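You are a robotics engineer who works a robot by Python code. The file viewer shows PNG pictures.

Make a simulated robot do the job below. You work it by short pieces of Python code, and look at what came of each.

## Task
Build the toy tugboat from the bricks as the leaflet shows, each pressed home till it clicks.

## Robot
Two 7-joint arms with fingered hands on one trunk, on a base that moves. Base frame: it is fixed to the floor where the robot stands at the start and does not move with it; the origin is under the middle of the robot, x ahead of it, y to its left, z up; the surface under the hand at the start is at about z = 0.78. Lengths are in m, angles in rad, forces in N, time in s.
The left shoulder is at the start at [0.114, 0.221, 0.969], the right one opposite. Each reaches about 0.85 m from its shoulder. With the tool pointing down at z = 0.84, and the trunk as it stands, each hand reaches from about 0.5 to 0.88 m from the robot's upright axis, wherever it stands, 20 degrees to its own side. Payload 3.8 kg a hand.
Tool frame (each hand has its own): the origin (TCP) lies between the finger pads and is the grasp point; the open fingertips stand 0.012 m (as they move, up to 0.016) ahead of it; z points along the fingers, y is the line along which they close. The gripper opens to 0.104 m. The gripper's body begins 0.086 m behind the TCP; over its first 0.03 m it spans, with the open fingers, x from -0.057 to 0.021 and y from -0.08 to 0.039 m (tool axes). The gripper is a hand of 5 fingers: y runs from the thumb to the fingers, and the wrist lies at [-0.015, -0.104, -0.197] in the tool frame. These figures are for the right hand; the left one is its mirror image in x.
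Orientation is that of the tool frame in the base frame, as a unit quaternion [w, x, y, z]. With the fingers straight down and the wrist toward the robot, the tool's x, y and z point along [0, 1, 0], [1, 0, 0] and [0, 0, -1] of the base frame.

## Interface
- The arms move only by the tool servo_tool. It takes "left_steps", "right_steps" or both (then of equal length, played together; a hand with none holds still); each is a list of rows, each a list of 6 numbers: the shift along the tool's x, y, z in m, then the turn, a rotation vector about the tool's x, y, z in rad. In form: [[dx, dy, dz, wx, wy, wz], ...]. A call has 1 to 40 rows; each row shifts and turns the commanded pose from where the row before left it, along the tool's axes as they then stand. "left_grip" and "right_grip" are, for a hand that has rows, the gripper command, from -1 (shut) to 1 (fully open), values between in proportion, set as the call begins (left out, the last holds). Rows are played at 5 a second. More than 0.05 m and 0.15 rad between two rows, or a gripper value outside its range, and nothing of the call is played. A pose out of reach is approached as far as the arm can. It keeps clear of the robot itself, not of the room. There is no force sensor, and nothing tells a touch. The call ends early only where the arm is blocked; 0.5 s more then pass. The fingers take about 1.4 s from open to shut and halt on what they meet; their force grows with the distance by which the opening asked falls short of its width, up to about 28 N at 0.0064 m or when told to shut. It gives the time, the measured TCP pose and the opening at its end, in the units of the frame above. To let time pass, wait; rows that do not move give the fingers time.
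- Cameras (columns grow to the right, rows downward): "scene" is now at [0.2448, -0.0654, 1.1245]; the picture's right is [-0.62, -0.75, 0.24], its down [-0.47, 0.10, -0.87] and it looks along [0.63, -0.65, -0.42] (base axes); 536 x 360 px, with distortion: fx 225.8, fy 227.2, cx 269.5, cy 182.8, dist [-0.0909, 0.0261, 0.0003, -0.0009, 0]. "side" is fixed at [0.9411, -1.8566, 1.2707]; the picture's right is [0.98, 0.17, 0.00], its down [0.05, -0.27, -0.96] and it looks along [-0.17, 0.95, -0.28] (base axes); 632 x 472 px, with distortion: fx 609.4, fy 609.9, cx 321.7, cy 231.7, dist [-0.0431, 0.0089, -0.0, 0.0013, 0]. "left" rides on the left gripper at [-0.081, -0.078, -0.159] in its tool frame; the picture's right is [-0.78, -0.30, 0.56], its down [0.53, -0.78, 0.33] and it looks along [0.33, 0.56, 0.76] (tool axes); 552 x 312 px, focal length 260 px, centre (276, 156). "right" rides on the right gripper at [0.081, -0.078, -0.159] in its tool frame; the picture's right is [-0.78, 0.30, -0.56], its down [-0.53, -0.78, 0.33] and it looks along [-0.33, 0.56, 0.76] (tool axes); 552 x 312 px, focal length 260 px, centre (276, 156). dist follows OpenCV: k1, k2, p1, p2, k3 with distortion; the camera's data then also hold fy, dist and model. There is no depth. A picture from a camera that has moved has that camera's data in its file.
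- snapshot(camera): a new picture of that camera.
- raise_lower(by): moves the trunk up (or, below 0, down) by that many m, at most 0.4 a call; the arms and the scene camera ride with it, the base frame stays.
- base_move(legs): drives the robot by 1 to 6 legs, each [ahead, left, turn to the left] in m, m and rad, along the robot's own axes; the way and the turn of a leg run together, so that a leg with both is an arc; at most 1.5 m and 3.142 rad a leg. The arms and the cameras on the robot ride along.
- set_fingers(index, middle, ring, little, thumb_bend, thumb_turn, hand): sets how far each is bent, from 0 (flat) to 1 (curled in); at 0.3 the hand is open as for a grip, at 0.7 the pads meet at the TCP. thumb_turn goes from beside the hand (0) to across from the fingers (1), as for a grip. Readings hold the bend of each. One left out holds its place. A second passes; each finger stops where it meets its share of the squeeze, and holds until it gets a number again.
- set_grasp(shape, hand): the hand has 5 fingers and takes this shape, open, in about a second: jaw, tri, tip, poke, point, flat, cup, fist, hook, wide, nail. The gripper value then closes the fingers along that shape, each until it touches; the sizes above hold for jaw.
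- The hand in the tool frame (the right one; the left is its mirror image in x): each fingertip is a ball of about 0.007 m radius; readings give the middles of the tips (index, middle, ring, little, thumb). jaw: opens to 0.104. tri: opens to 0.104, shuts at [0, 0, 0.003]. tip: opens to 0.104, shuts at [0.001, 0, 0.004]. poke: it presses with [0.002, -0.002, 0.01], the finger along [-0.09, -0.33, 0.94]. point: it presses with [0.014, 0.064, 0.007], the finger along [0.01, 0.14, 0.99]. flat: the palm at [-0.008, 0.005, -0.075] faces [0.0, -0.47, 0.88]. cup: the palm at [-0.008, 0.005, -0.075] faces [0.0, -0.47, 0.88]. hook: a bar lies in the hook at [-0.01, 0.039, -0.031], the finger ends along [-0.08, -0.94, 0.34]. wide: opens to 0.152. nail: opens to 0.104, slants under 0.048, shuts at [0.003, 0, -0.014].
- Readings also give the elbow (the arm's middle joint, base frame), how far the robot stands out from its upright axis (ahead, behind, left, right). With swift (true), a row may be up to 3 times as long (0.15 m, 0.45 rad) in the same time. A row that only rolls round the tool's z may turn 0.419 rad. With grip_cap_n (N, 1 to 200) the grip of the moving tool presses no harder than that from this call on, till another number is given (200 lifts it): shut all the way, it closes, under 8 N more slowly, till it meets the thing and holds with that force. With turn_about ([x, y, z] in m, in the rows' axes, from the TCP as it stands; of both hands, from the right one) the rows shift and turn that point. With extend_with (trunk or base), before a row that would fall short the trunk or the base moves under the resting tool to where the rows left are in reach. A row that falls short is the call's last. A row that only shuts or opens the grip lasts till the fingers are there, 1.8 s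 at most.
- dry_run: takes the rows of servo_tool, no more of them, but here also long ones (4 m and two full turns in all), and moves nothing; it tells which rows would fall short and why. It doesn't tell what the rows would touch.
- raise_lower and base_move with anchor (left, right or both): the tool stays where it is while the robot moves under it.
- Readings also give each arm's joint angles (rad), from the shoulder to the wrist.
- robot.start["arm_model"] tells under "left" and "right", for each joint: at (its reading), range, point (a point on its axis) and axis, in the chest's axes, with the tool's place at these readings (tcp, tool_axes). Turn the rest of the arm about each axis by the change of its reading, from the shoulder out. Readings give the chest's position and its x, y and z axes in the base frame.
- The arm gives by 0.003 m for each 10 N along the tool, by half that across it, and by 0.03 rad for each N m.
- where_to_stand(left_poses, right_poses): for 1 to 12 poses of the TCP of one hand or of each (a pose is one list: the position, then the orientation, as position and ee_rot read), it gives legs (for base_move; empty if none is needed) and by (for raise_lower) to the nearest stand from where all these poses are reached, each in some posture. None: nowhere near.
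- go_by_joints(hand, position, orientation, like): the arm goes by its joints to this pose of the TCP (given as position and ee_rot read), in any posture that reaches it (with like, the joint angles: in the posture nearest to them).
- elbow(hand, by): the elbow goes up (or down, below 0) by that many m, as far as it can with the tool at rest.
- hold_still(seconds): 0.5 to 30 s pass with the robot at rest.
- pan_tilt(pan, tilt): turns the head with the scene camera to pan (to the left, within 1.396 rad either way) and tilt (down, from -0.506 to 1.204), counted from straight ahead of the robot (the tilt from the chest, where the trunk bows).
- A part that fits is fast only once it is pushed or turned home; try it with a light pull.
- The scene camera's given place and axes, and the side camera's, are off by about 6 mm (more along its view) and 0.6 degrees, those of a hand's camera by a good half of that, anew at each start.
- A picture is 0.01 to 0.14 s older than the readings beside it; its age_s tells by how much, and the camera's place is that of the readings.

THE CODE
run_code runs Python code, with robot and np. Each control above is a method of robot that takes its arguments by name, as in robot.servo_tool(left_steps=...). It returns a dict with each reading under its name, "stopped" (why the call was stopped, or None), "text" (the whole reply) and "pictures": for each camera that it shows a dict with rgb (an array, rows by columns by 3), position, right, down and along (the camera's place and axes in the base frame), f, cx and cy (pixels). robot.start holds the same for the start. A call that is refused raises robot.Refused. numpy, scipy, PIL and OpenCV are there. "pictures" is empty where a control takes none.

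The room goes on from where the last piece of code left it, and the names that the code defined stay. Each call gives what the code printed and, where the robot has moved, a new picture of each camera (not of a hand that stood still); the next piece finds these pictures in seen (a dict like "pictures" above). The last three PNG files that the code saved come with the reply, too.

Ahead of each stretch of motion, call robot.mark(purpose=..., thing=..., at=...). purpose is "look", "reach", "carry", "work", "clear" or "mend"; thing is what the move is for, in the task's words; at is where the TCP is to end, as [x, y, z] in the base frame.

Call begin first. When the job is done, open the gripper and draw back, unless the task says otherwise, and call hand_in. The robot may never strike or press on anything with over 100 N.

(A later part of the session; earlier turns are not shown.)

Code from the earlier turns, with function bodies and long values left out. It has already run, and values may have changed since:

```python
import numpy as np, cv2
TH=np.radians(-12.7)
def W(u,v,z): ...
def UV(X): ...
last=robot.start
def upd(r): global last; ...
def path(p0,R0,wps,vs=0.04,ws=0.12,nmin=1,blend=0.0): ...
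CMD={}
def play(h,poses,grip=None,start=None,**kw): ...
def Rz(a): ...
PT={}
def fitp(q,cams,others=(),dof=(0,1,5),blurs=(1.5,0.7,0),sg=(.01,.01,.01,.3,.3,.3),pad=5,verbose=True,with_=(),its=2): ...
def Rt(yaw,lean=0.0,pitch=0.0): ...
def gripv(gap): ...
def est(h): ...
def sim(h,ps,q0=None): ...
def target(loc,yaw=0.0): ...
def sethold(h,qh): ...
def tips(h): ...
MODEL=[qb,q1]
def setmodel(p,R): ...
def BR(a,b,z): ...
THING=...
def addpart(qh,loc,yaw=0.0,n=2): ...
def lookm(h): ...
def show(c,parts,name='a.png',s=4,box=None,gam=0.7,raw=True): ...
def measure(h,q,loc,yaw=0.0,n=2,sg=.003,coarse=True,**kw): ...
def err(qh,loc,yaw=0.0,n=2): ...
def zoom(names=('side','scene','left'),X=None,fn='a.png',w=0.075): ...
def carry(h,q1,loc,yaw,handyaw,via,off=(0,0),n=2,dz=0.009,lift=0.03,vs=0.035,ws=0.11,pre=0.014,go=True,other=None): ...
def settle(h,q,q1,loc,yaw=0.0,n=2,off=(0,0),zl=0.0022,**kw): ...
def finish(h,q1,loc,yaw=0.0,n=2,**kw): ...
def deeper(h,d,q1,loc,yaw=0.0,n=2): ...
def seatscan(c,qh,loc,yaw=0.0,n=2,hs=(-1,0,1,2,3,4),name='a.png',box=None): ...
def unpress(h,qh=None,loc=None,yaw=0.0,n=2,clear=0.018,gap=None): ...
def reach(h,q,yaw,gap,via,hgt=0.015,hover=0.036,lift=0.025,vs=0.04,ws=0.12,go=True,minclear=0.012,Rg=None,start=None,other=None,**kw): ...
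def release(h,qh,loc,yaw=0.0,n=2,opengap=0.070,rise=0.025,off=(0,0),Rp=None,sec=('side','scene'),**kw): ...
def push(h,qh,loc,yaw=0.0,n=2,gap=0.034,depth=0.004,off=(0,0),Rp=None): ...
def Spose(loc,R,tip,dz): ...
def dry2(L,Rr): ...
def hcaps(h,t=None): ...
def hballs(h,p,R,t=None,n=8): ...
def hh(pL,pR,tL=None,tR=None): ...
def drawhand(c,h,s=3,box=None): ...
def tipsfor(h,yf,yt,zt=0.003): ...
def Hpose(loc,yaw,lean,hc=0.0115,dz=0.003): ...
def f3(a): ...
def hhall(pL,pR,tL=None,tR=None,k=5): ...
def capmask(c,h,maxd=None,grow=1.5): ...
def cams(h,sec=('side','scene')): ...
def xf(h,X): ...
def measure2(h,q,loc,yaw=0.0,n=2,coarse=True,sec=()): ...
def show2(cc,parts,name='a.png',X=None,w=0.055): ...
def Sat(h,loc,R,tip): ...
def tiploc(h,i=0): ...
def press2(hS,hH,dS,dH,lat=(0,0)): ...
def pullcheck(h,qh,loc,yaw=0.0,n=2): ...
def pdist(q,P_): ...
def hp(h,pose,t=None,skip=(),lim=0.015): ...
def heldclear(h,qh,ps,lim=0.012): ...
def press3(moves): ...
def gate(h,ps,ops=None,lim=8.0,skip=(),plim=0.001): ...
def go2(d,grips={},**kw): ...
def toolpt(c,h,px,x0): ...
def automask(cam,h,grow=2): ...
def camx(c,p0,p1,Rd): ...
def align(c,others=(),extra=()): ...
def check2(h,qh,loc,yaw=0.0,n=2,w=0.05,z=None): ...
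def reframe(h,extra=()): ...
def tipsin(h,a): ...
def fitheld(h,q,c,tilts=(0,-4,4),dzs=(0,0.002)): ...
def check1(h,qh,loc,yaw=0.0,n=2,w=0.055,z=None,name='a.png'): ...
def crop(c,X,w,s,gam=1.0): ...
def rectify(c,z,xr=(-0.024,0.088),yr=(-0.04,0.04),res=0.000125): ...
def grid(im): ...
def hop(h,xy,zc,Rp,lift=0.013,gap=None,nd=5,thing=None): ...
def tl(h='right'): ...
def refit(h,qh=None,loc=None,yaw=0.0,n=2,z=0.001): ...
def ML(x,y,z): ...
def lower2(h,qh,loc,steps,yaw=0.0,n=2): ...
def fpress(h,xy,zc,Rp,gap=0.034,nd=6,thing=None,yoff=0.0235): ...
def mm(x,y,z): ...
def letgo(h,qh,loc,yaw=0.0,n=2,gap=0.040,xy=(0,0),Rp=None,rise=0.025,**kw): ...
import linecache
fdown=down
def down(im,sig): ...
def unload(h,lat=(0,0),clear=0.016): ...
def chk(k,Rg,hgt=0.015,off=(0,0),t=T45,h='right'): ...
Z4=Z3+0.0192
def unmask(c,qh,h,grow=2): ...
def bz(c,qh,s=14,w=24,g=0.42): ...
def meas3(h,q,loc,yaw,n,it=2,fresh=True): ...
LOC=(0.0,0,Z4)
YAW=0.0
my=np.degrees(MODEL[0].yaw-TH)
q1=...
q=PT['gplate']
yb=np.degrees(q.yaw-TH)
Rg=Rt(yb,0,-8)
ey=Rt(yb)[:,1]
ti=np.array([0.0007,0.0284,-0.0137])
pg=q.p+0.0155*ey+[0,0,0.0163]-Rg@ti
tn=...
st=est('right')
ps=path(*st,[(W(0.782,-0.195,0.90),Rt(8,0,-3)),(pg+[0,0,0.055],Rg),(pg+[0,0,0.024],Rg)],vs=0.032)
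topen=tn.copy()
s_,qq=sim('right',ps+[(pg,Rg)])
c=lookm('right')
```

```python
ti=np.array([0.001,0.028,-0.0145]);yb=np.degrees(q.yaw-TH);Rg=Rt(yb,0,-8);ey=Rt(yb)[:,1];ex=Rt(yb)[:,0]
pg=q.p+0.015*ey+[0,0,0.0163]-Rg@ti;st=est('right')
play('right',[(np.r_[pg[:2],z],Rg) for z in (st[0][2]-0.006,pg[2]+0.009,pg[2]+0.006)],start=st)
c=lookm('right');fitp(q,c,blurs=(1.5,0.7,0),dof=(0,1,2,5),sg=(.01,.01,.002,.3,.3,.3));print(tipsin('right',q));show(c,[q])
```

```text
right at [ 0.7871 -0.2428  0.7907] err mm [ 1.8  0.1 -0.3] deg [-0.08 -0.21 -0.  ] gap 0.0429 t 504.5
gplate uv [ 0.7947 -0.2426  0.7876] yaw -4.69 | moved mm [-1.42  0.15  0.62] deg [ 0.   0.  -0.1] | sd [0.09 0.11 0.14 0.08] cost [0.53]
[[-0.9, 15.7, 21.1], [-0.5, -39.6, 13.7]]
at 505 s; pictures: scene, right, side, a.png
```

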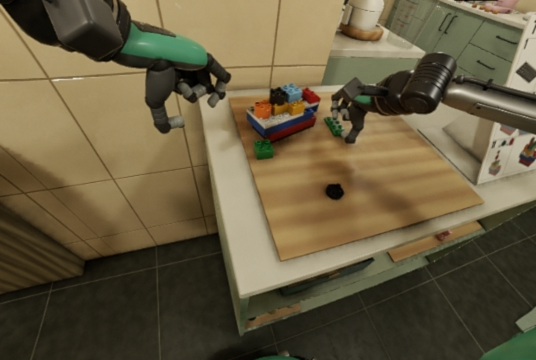

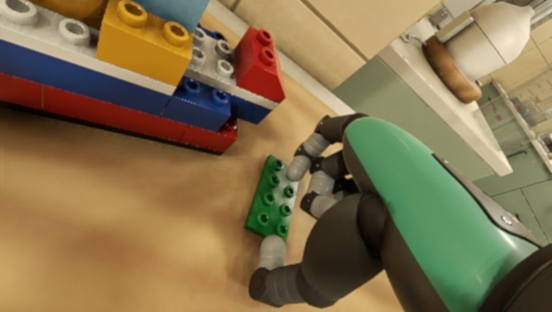

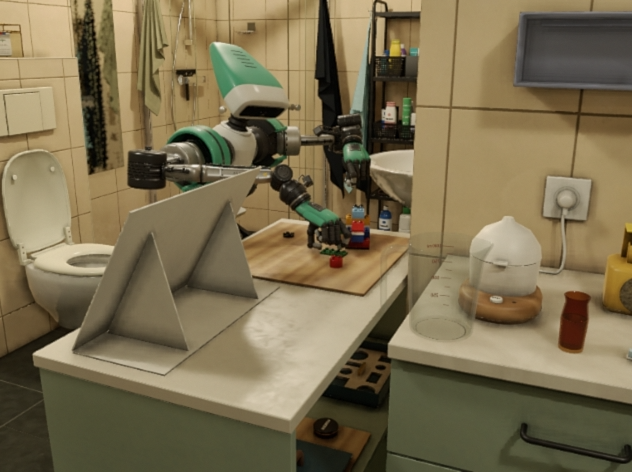

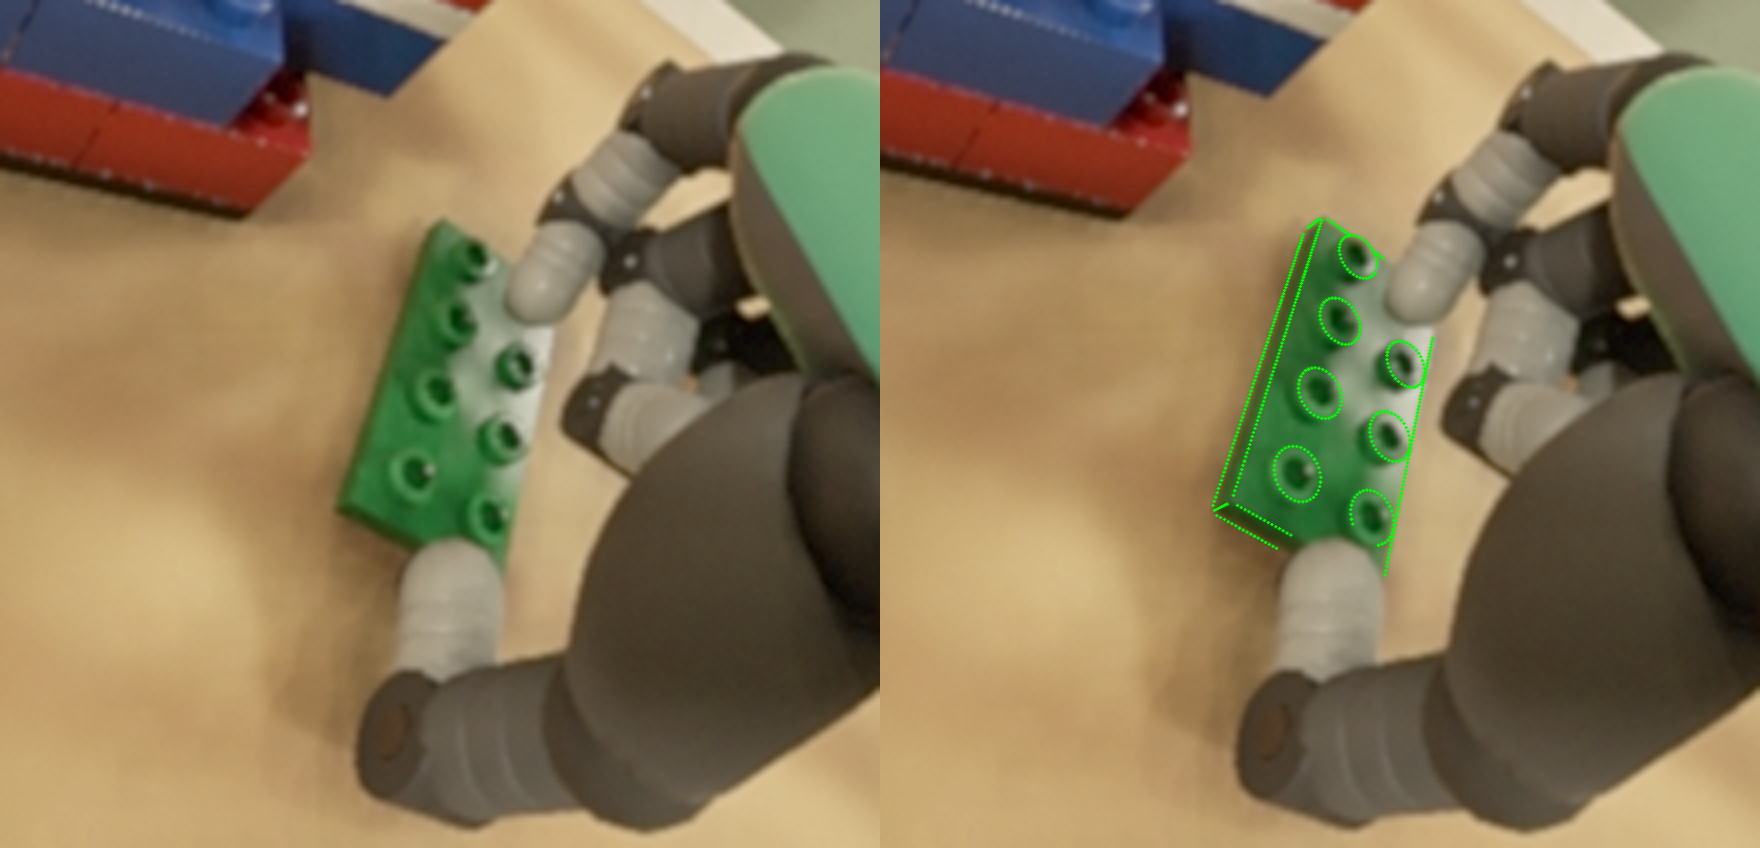

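```python
st=CMD['right'];o=0.0007*ex-0.0014*ey
play('right',[(st[0]+o-[0,0,z],Rg) for z in (0.0005,0.0035,0.0062,0.0078)],start=st)
c=lookm('right');fitp(q,c,blurs=(1.5,0.7,0),dof=(0,1,2,5),sg=(.01,.01,.002,.3,.3,.3));tp_=tipsin('right',q);print(tp_,'lag',np.round(UV(est('right')[0]-CMD['right'][0])*1e3,1));show(c,[q],'b.png')
if tp_[1][2]<10.5 and tp_[1][1]<-37:
    st=CMD['right'];play('right',[(st[0]-[0,0,0.001],Rg)]*6,-1,start=st,grip_cap_n=5);print(tips('right'))
    c=lookm('right');q1=q.copy();q1.p=q.p-0.001*ey;fitp(q1,c,dof=(0,1,2,5),sg=(.003,.003,.001,.1,.1,.1),blurs=(2.5,1.5,0.7,0),its=3);sethold('right',q1);print(tipsin('right',q1));show(c,[q1])
```

```text
right at [ 0.7853 -0.2411  0.7848] err mm [1.3 1.  1.6] deg [ 0.01 -0.29  0.  ] gap 0.0426 t 505.6
gplate uv [ 0.7946 -0.2437  0.7871] yaw -5.27 | moved mm [-0.03 -1.06 -0.52] deg [ 0.    0.   -0.58] | sd [0.07 0.1  0.11 0.07] cost [0.48]
[[1.2, 16.1, 14.1], [1.3, -40.3, 7.4]] lag [ 0.4 -0.6  0.5]
right at [ 0.7856 -0.241   0.7844] err mm [1.6 1.1 2.2] deg [ 0.02 -0.45  0.01] gap 0.037 t 507.1
[[1.1, 25.6, -14.5], [-9.7, -1.6, -55.5], [1.0, -26.8, -15.6]]
gplate uv [ 0.7936 -0.243   0.7874] yaw -4.32 | moved mm [-0.03  0.66  0.31] deg [0.   0.   0.95] | sd [0.08 0.1  0.12 0.08] cost [0.56]
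[[0.7, 14.4, 14.0], [0.7, -37.6, 7.5]]
at 507 s; pictures: scene, right, side, b.png, a.png
```

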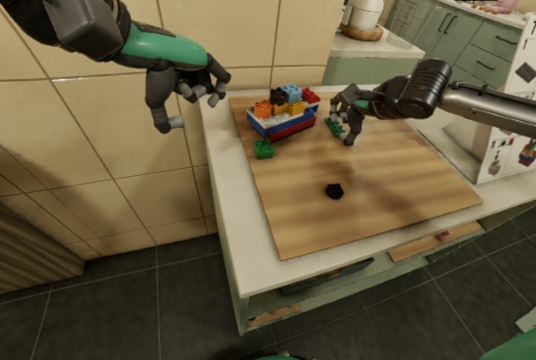

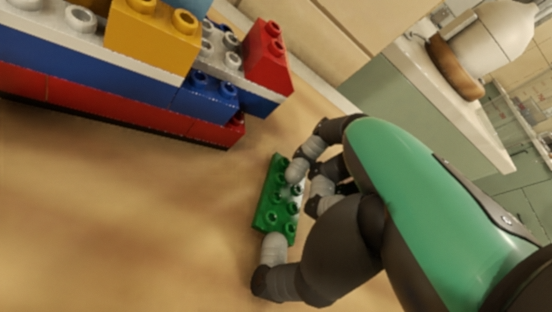

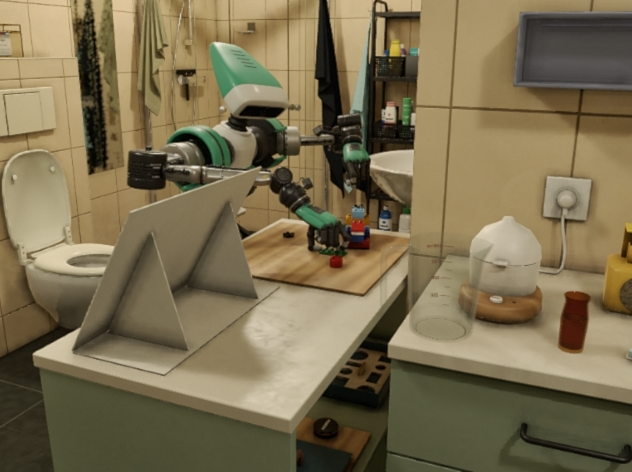

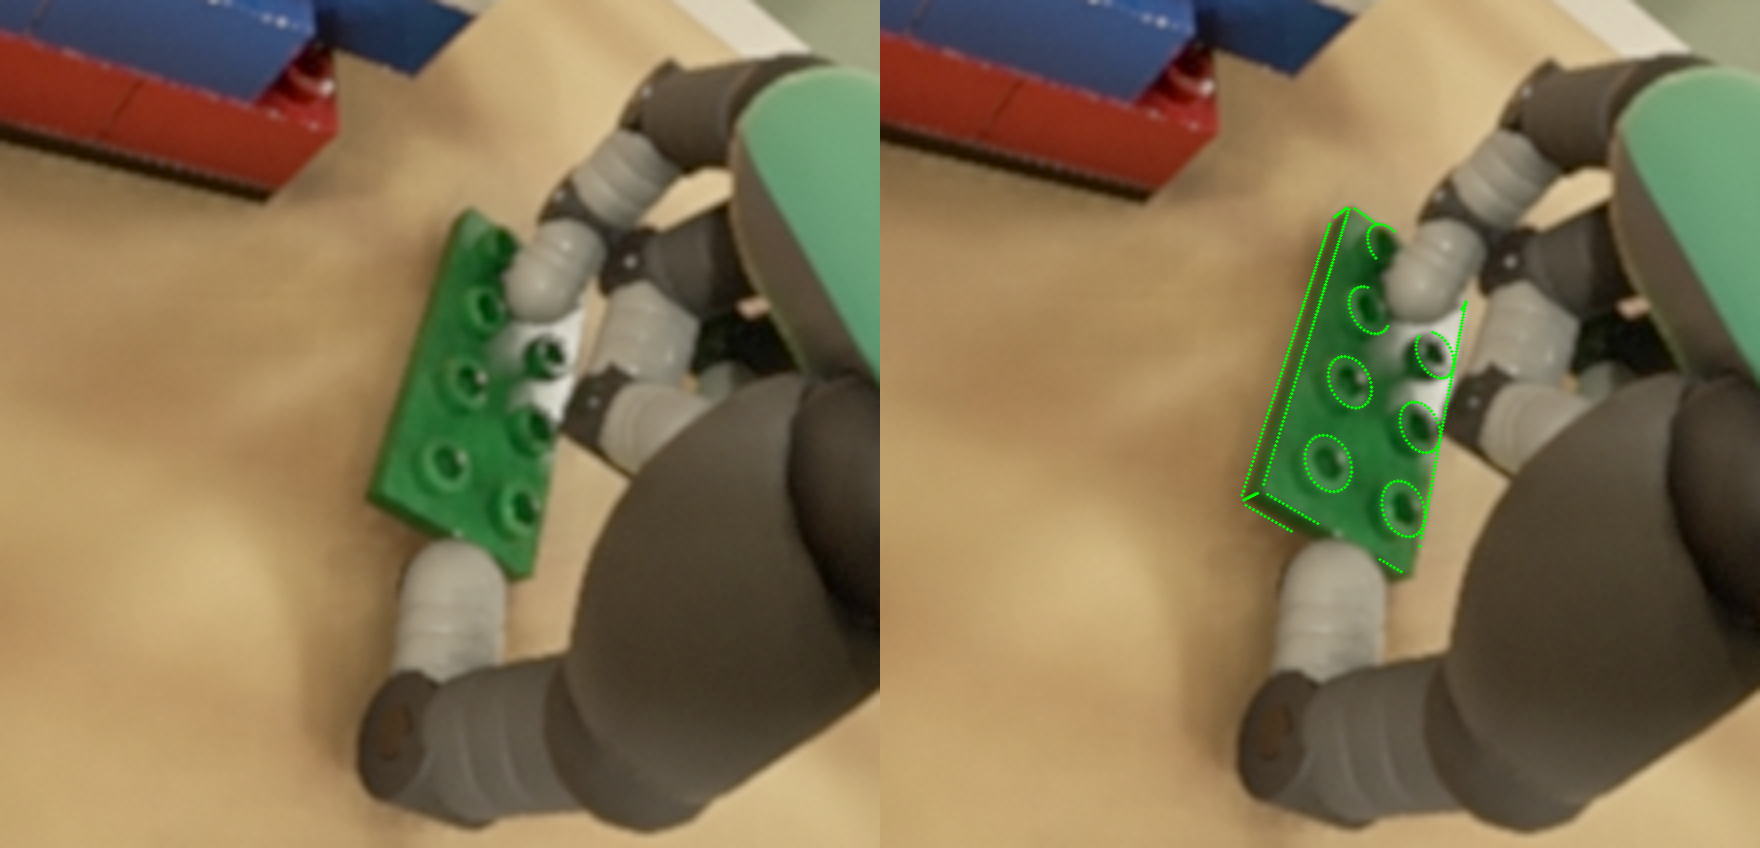

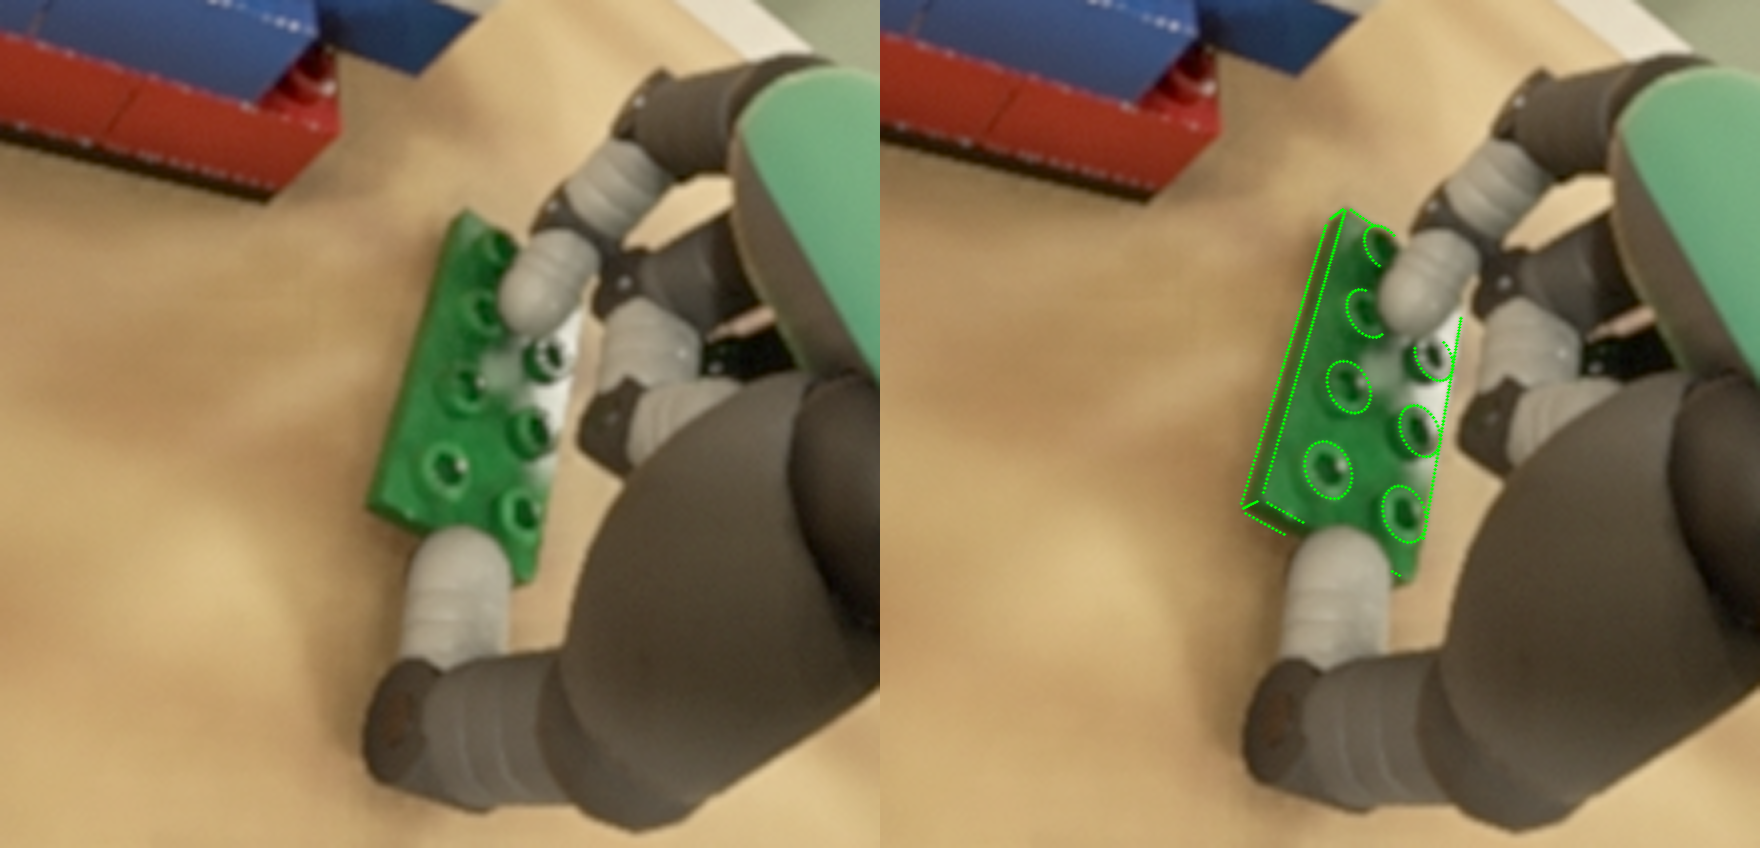

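```python
import inspect
robot.mark(purpose='carry',thing=THING['gplate'],at=[float(x) for x in target((0,0,Z4+0.0192),np.pi/2)[0]])
st=CMD['right']; play('right',[(st[0]+[0,0,z],st[1]) for z in (0,0.003,0.011,0.018)],start=st)
c=lookm('right'); q1=fitheld('right',q,c); sethold('right',q1)
print(UV(q1.p),q1.yaw, tips('right'))
```

```text
right at [ 0.7845 -0.2406  0.7999] err mm [ 0.5  1.5 -0.3] deg [ 0.01 -0.29  0.  ] gap 0.0362 t 508.3
cost 0.52 in tool [-0.3 10.  -0.9] up [-1.6  1.4] z 0.8003
[ 0.7948 -0.2425  0.8003] -0.29256042450018105 [[1.3, 26.1, -13.6], [-9.0, -2.8, -57.0], [0.7, -26.7, -14.3]]
at 508 s; pictures: scene, right, side
```

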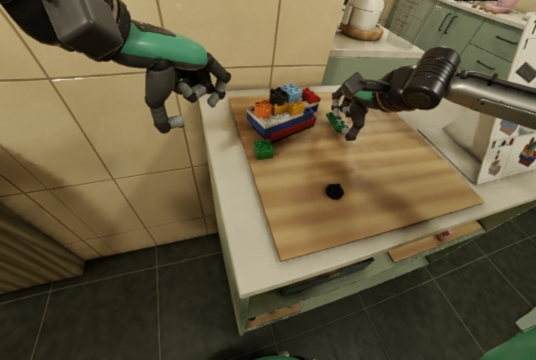

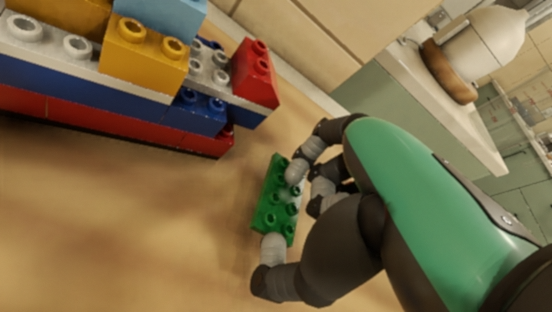

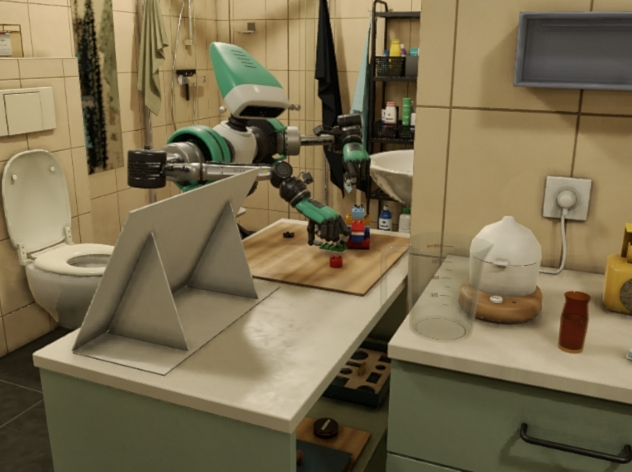

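```python
Z5=Z4+0.0192
LOC=(0,0,Z5);YAW=np.pi/2
tp,TR=target(LOC,YAW);print(UV(tp))
via=[(W(0.778,-0.225,0.865),Rt(5,0,-8)),(W(0.785,-0.175,0.905),Rt(15,0,-8))]
ps=carry('right',q1,LOC,YAW,my-90,via,off=(-0.003,0),n=2,dz=0.010,lift=0.016,vs=0.03,go=False)
gate('right',ps,skip=('gplate',))
print(heldclear('right',q1,ps))
print([np.round(UV(p[0]),3).tolist() for p in ps])
```

```text
[ 0.8179 -0.1237  0.8781]
rows 11 ikerr 0.0001 clear [0.183 0.196] elbow [ 0.429 -0.379  1.063] minz 1.004 [-0.47  2.03  1.    1.92  1.56 -0.87  0.52]
hands min 112.2 hits []
[(24, 'blue2'), (18, 'slope'), (10, 'slope'), (25, 'slope'), (29, 'lblue'), (24, 'lblue'), (22, 'lblue'), (20, 'lblue'), (13, 'lblue'), (8, 'lblue'), (6, 'lblue')]
[[0.785, -0.241, 0.811], [0.783, -0.238, 0.835], [0.778, -0.227, 0.862], [0.778, -0.209, 0.885], [0.782, -0.184, 0.903], [0.791, -0.161, 0.905], [0.804, -0.142, 0.903], [0.811, -0.134, 0.9], [0.81, -0.132, 0.894], [0.81, -0.13, 0.888], [0.809, -0.129, 0.886]]
at 508 s; pictures: scene, side
```

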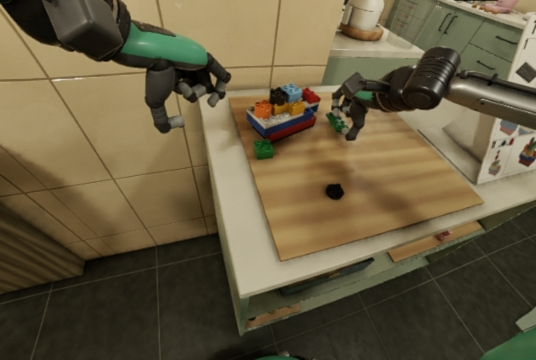

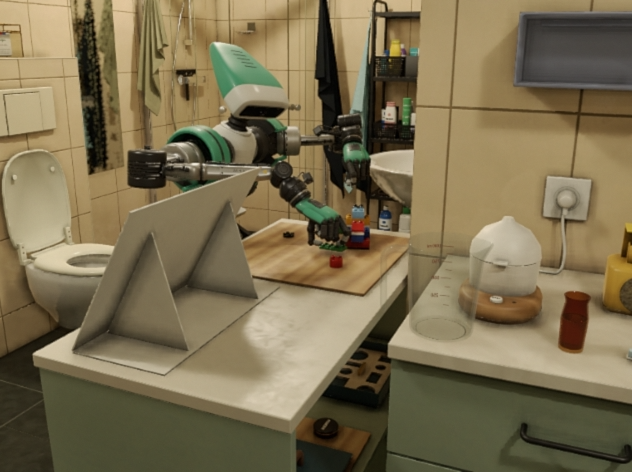

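```python
via=[(W(0.772,-0.236,0.868),Rt(3,0,-8)),(W(0.785,-0.178,0.905),Rt(15,0,-8))]
ps=carry('right',q1,LOC,YAW,my-90,via,off=(-0.003,0),n=2,dz=0.010,lift=0.016,vs=0.03,go=False)
gate('right',ps,skip=('gplate',))
print(heldclear('right',q1,ps))
carry('right',q1,LOC,YAW,my-90,via,off=(-0.003,0),n=2,dz=0.010,lift=0.016,vs=0.03)
q1,cc=measure2('right',q,LOC,YAW,2)
q1,cc=measure2('right',q,LOC,YAW,2,coarse=False)
show2(cc,MODEL+[q1],w=0.05)
```

```text
rows 11 ikerr 0.0001 clear [0.183 0.196] elbow [ 0.429 -0.379  1.063] minz 1.003 [-0.47  2.03  1.    1.92  1.56 -0.87  0.52]
hands min 112.2 hits []
[(24, 'blue2'), (22, 'slope'), (22, 'slope'), (30, 'slope'), (32, 'lblue'), (24, 'lblue'), (22, 'lblue'), (20, 'lblue'), (13, 'lblue'), (8, 'lblue'), (6, 'lblue')]
rows 11 ikerr 0.0001 clear [0.183 0.196] elbow [ 0.429 -0.379  1.063] minz 1.003 [-0.47  2.03  1.    1.92  1.56 -0.87  0.52]
right [ 0.8094 -0.131   0.8889] t 510.9 [[1.3, 26.1, -13.6], [-9.0, -2.8, -57.0], [0.7, -26.7, -14.3]] elbow [ 0.4298 -0.3816  1.0548]
model [ 0.816  -0.1244  0.7881] 108.86 moved [ 0.07  0.04 -0.36] 0.33 | held moved [-0.2  -0.04 -0.  ] [-0.4  -0.39  0.01] sd [0.13 0.08 0.16] [0.15 0.14 0.09] cams [] [0.42]
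align left [ 2.5  1.5 -2.2] [ 0.11  0.04 -0.01] 0.69
model [ 0.816  -0.1244  0.7881] 108.86 moved [ 0.02  0.01 -0.05] -0.0 | held moved [-1.12  0.32  1.18] [ 0.63  1.12 -0.52] sd [0.06 0.05 0.07] [0.12 0.08 0.08] cams [-0.2  0.1] [0.42, 0.74]
gplate vs seat (model axes) mm [-4.96  1.2  12.94] deg [ 0.69 -0.33 -0.83]
held [ 0.4  8.9 -2.2]
model [ 0.816  -0.1244  0.7881] 108.85 moved [-0.01 -0.01  0.02] -0.0 | held moved [ 1.05 -0.3  -1.11] [-0.62 -1.08  0.5 ] sd [0.14 0.09 0.16] [0.14 0.14 0.09] cams [] [0.48]
align left [ 2.5  1.6 -2.1] [0.13 0.05 0.01] 0.71
model [ 0.816  -0.1244  0.7881] 108.85 moved [ 0.    0.01 -0.02] -0.0 | held moved [-1.13  0.33  1.19] [ 0.58  1.09 -0.53] sd [0.06 0.04 0.07] [0.12 0.08 0.08] cams [-0.1  0.1] [0.48, 0.76]
gplate vs seat (model axes) mm [-4.9   1.25 13.01] deg [ 0.72 -0.3  -0.86]
held [ 0.5  8.9 -2.3]
at 511 s; pictures: scene, right, side, a.png
```

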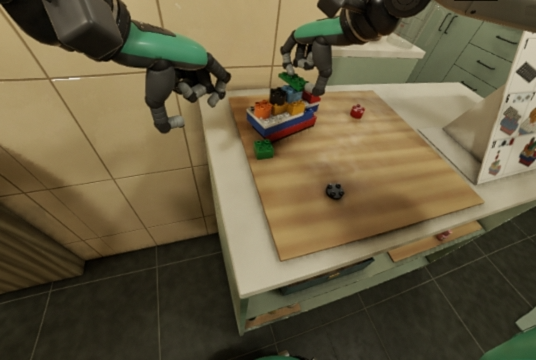

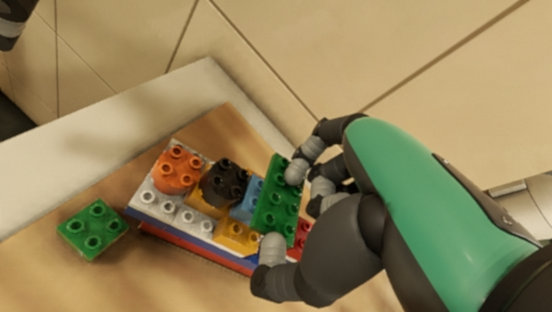

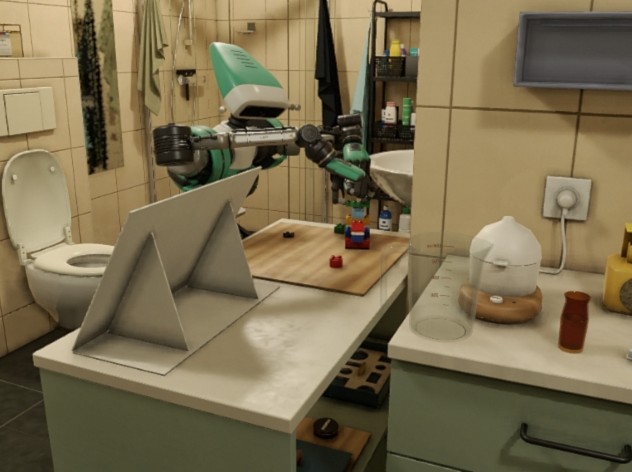

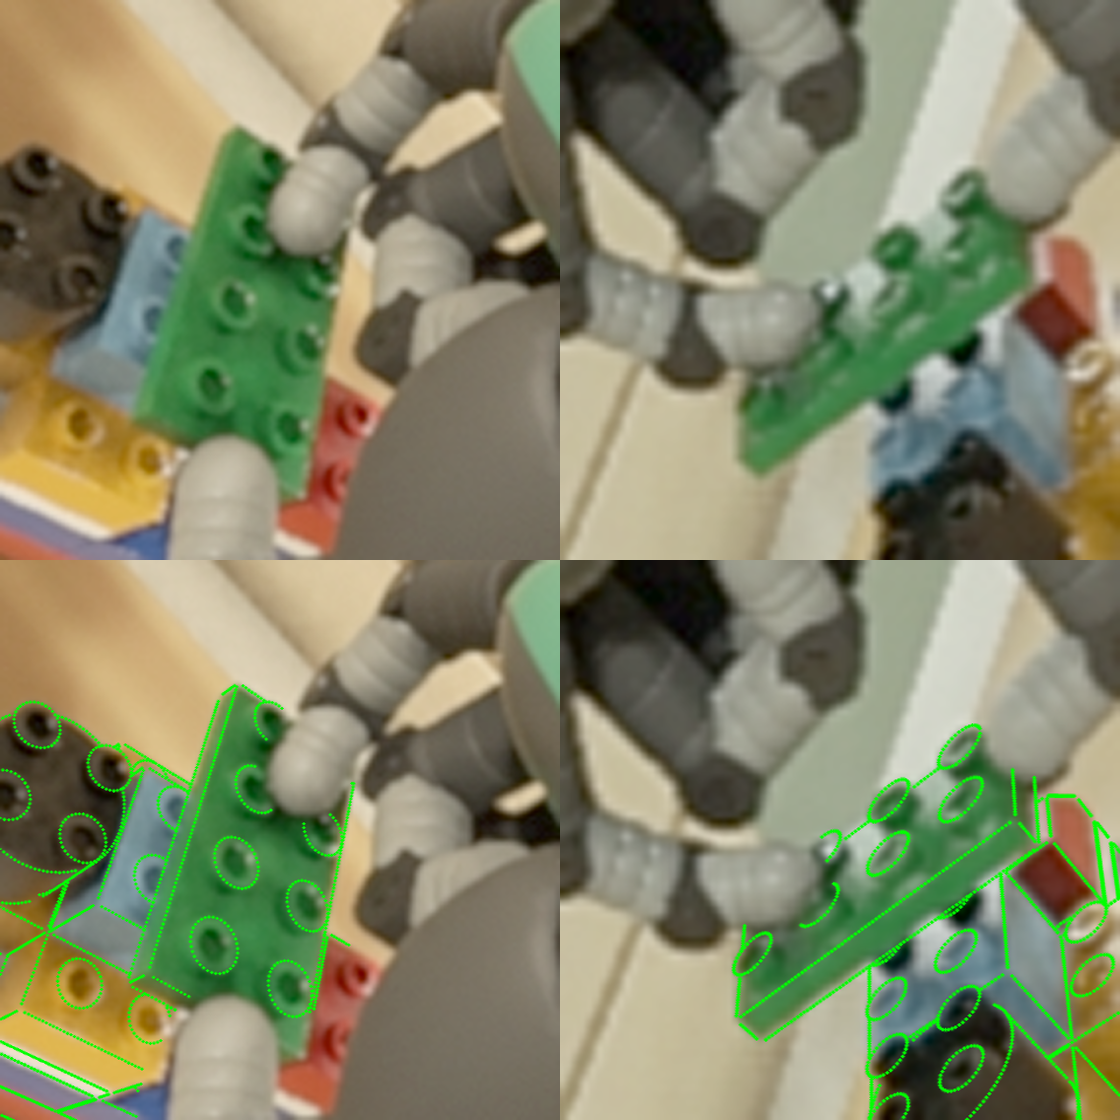

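```python
lower2('right',q1,LOC,[(-2.0,0.5,9.5),(-0.4,0.1,7.0),(0,0,6.0)],YAW,2)
q1,cc=measure2('right',q,LOC,YAW,2,coarse=False)
show2(cc,MODEL+[q1],w=0.045)
```

```text
right at [ 0.8076 -0.1252  0.8796] err mm [-0.5  2.3 -0.7] deg [-0.    0.27  0.28] gap 0.0361 t 511.7
model [ 0.8167 -0.1225  0.7876] 108.94 moved [ 0.74  1.87 -0.47] 0.09 | held moved [ 1.39 -0.28 -0.77] [-1.03  0.74 -1.28] sd [0.11 0.06 0.11] [0.14 0.12 0.08] cams [] [0.44]
align left [ 2.  -0.6 -1.8] [ 0.14  0.05 -0.1 ] 0.62
model [ 0.8168 -0.1225  0.7874] 108.91 moved [ 0.06  0.02 -0.24] -0.03 | held moved [-0.31  0.08  0.34] [ 0.31  0.24 -0.09] sd [0.08 0.05 0.08] [0.11 0.09 0.07] cams [-0.5  0.3] [0.44, 0.64]
gplate vs seat (model axes) mm [ 0.24 -0.15  5.79] deg [ 1.48  0.25 -1.19]
held [-0.1  9.7 -1.8]
at 512 s; pictures: scene, right, side, a.png
```

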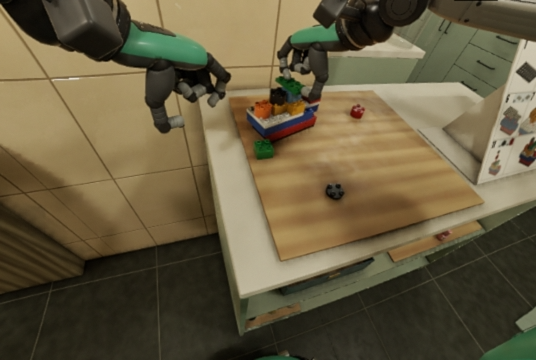

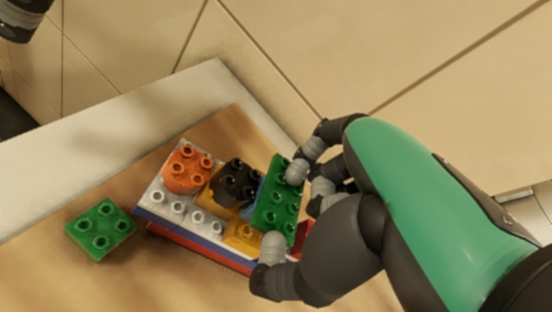

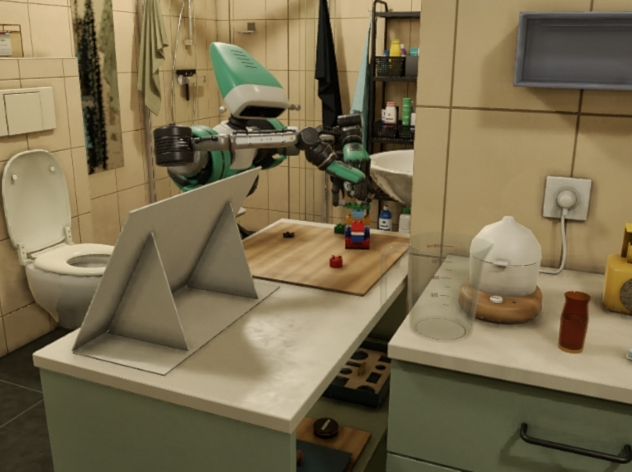

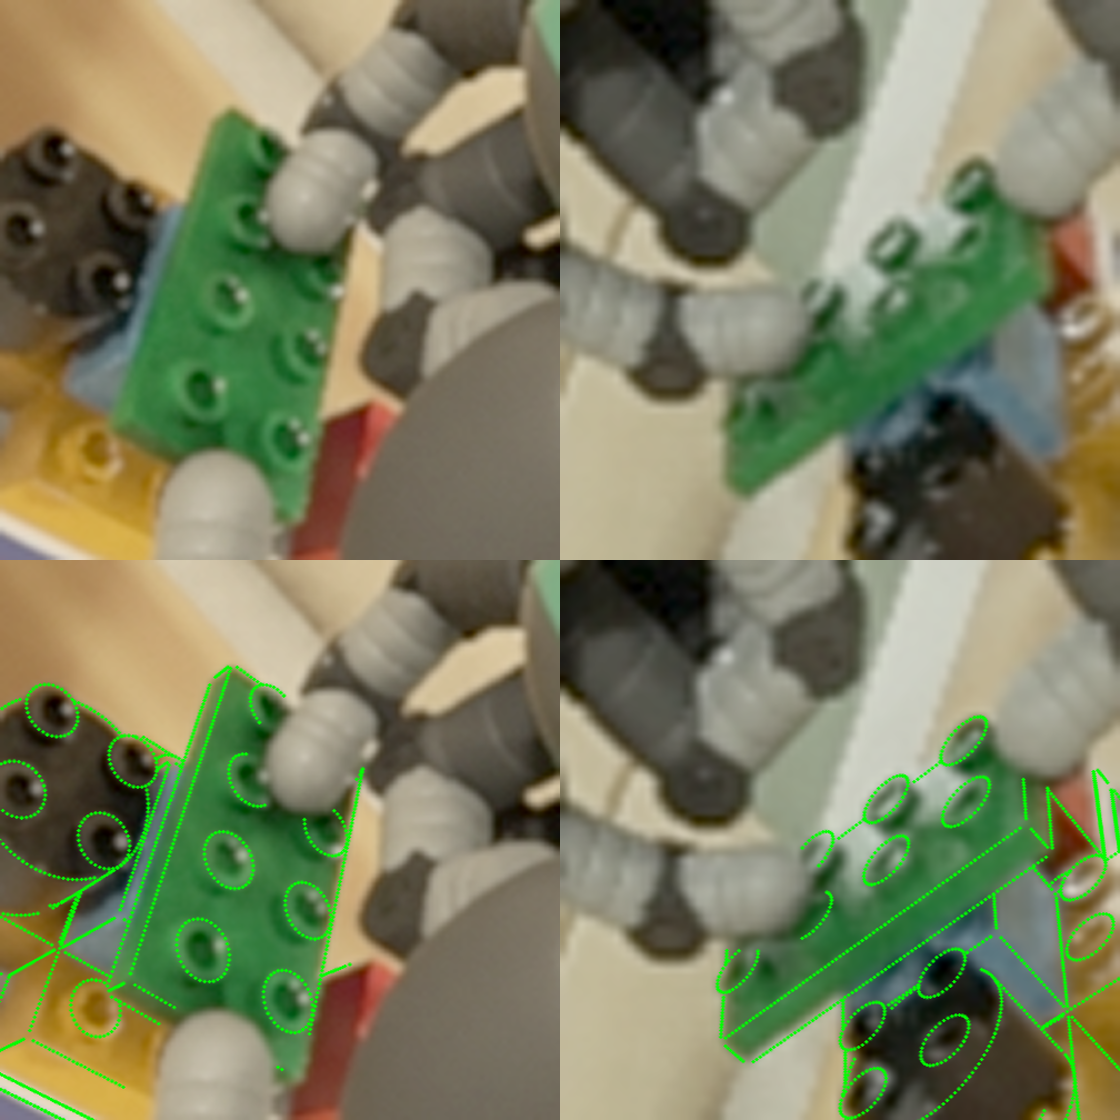

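```python
lower2('right',q1,LOC,[(0.0,0.0,4.6),(0.0,0.0,3.4),(0.0,0.0,2.7)],YAW,2)
q1,cc=measure2('right',q,LOC,YAW,2,coarse=False)
show2(cc,MODEL+[q1],w=0.045)
```

```text
right at [ 0.8086 -0.1247  0.8784] err mm [0.6 0.9 1.8] deg [ 0.2  -0.77  0.14] gap 0.0363 t 512.7
model [ 0.8163 -0.1227  0.7884] 108.75 moved [-0.54 -0.17  0.97] -0.16 | held moved [ 0.76 -0.08 -0.43] [-0.41 -0.16  0.24] sd [0.14 0.07 0.15] [0.13 0.13 0.09] cams [] [0.47]
align left [ 2.5  0.3 -2.5] [ 0.15  0.17 -0.04] 0.69
model [ 0.8163 -0.1227  0.7883] 108.75 moved [ 0.04  0.01 -0.08] -0.0 | held moved [-0.7   0.16  0.66] [ 0.49  0.5  -0.2 ] sd [0.07 0.04 0.07] [0.12 0.09 0.07] cams [-0.2  0. ] [0.47, 0.7]
gplate vs seat (model axes) mm [-0.58  0.05  3.38] deg [-0.35 -0.29  0.22]
held [ 0.   9.8 -2. ]
at 513 s; pictures: scene, side, a.png
```

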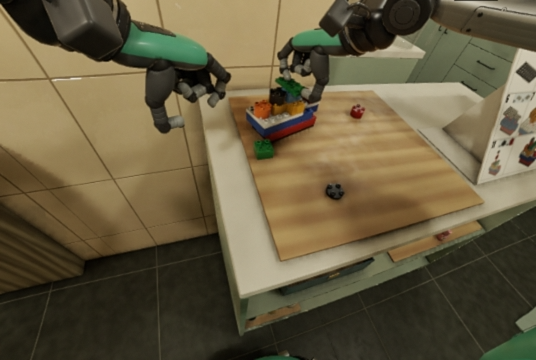

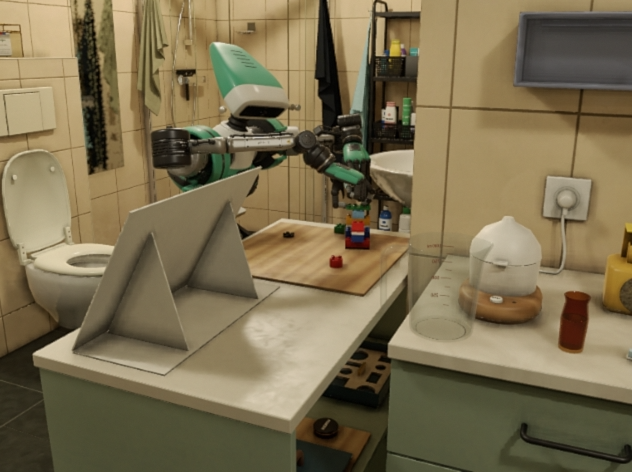

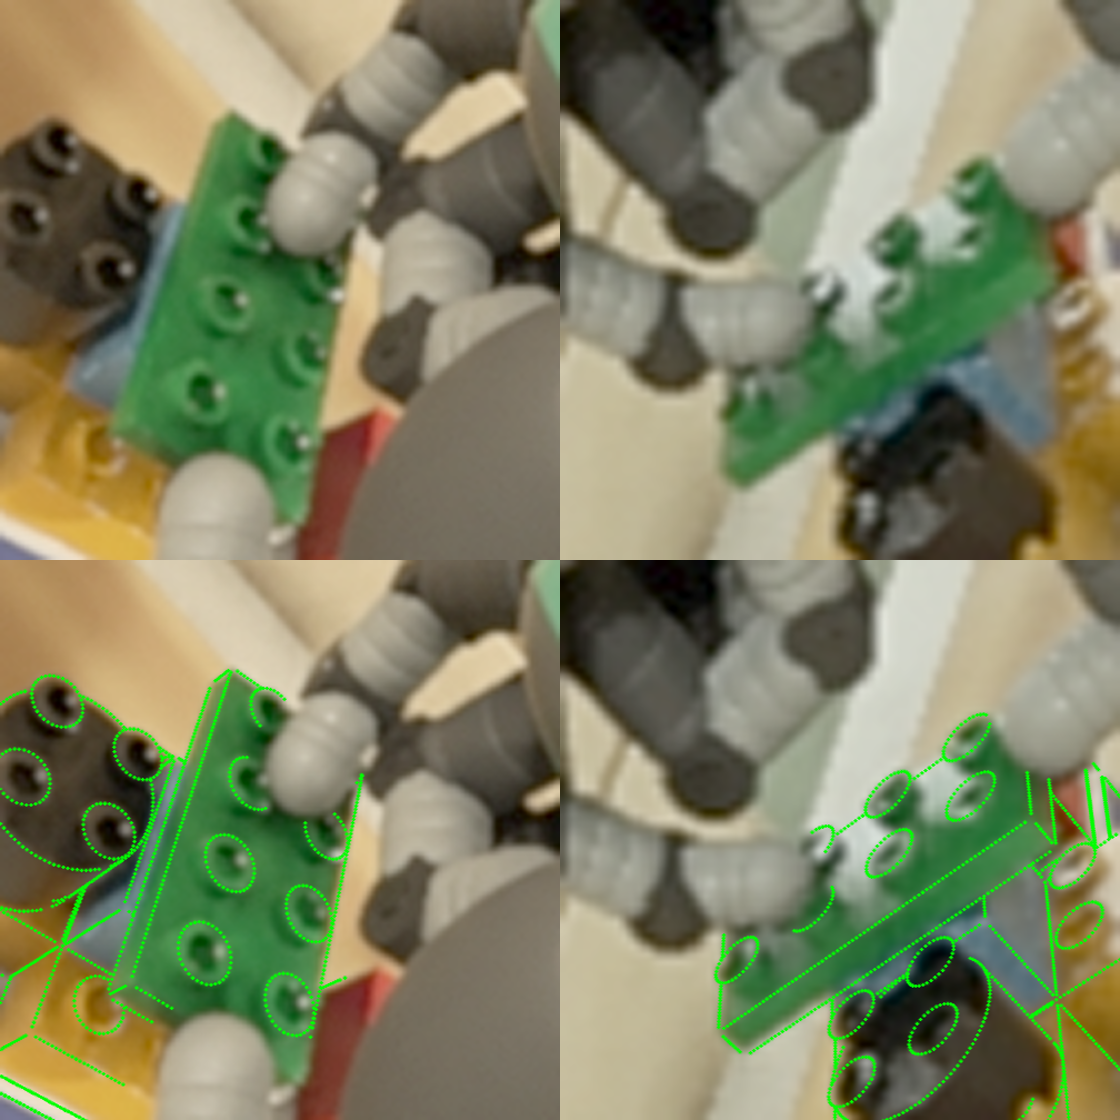

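```python
b=MODEL[0];my=np.degrees(b.yaw-TH);print(my)
tp,TR=target(LOC,YAW);top=tp[2]+q1.h;Rp=Rt(my-90);st=CMD['right'];p0=st[0]
pc=tp-Rp@[0,0.041/2+0.0065,0]-Rp@[-0.0025,0,0];pc[2]=top+0.0034+0.025
robot.mark(purpose='work',thing=THING['gplate'],at=[float(pc[0]),float(pc[1]),float(top+0.012)])
dz=pc[2]-p0[2];print(dz,UV(pc-p0))
ps=[(p0,st[1]),(p0+[0,0,0.001],st[1]),(p0+[0,0,0.007],st[1]),(p0+[0,0,0.018],st[1]),(np.r_[(p0+0.5*(pc-p0))[:2],p0[2]+0.85*dz],Rt(my-90,0,-4)),(pc,Rp)]
play('right',ps,gripv(0.040),start=st,grip_cap_n=200)
cc=check2('right',q1,LOC,YAW,2,w=0.045,z=0.003)
```

```text
108.7520785016651
0.036115369901212224 [-0.0181 -0.0034  0.0361]
right at [ 0.7914 -0.1293  0.9126] err mm [ 1.4 -0.3 -0.1] deg [ 0.29 -0.42  0.11] gap 0.0408 t 514.4
align left [ 2.5  0.8 -3.2] [0.25 0.18 0.02] 0.83
model [ 0.816  -0.1227  0.7891] 108.8 moved [-0.01  0.13 -0.08] 0.06 | held moved [-0.35 -0.06  0.57] [-0.3  -0.36  0.14] sd [0.05 0.04 0.06] [0.12 0.07 0.07] cams [-0.4  0.2] [0.56, 0.85]
gplate vs seat (model axes) mm [-0.1   0.37  3.65] deg [-0.24  0.4   0.09]
at 514 s; pictures: scene, right, side, a.png
```

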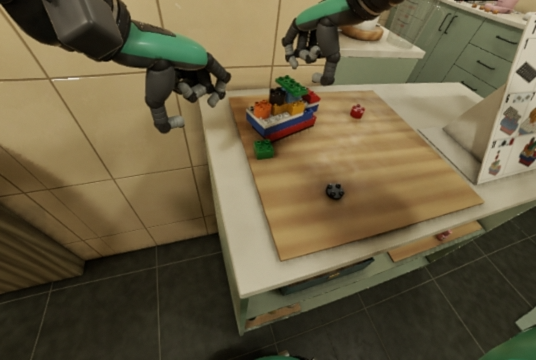

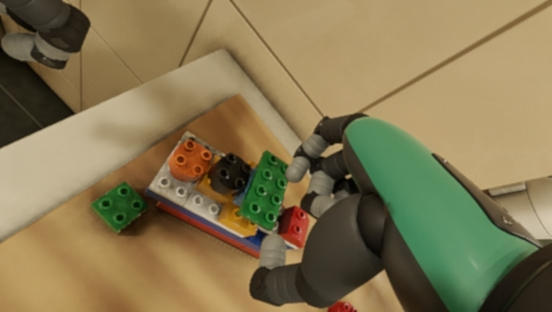

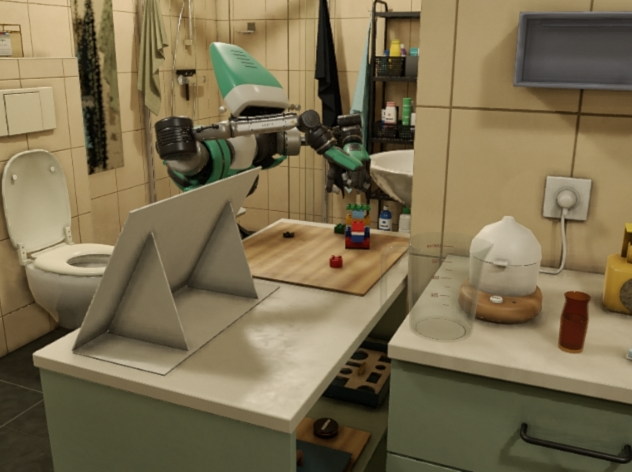

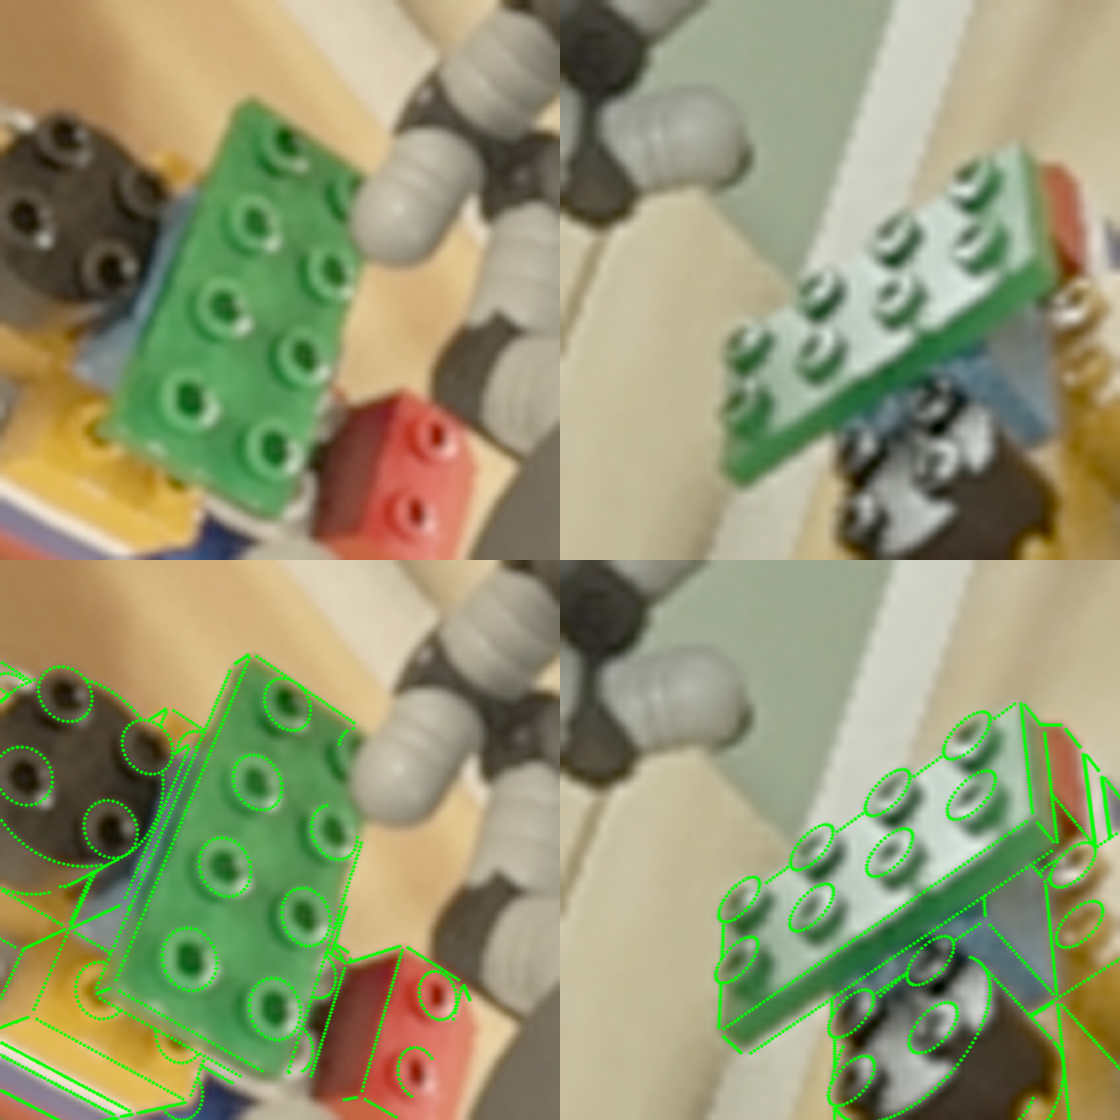

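```python
r=upd(robot.set_grasp(shape='tri',hand='right'));print(last['right_finger_gap'])
st=CMD['right']
play('right',[(st[0]-[0,0,0.001*i],st[1]) for i in (1,2,3,4)],gripv(0.041),start=st)
tl('right')
cc=check2('right',q1,LOC,YAW,2,w=0.045,z=0.003)
```

```text
0.0945
right at [ 0.7899 -0.128   0.909 ] err mm [-0.1  1.   0.3] deg [ 0.29 -0.42  0.11] gap 0.0398 t 516.8
0 [ 10.4   5.7 115.9]
1 [ -7.2   2.3 116.9]
4 [  2.2  52.6 117.6]
align left [ 4.3  0.2 -3.2] [ 0.05  0.05 -0.03] 0.77
model [ 0.8146 -0.1227  0.7888] 108.73 moved [-0.02  0.07 -0.12] 0.05 | held moved [-0.31 -0.23  0.66] [-0.17 -0.31  0.06] sd [0.05 0.04 0.07] [0.15 0.09 0.08] cams [-0.5  0.3] [0.5, 0.79]
gplate vs seat (model axes) mm [-0.21  0.35  3.78] deg [-0.24  0.26  0.01]
at 517 s; pictures: scene, right, side, a.png
```

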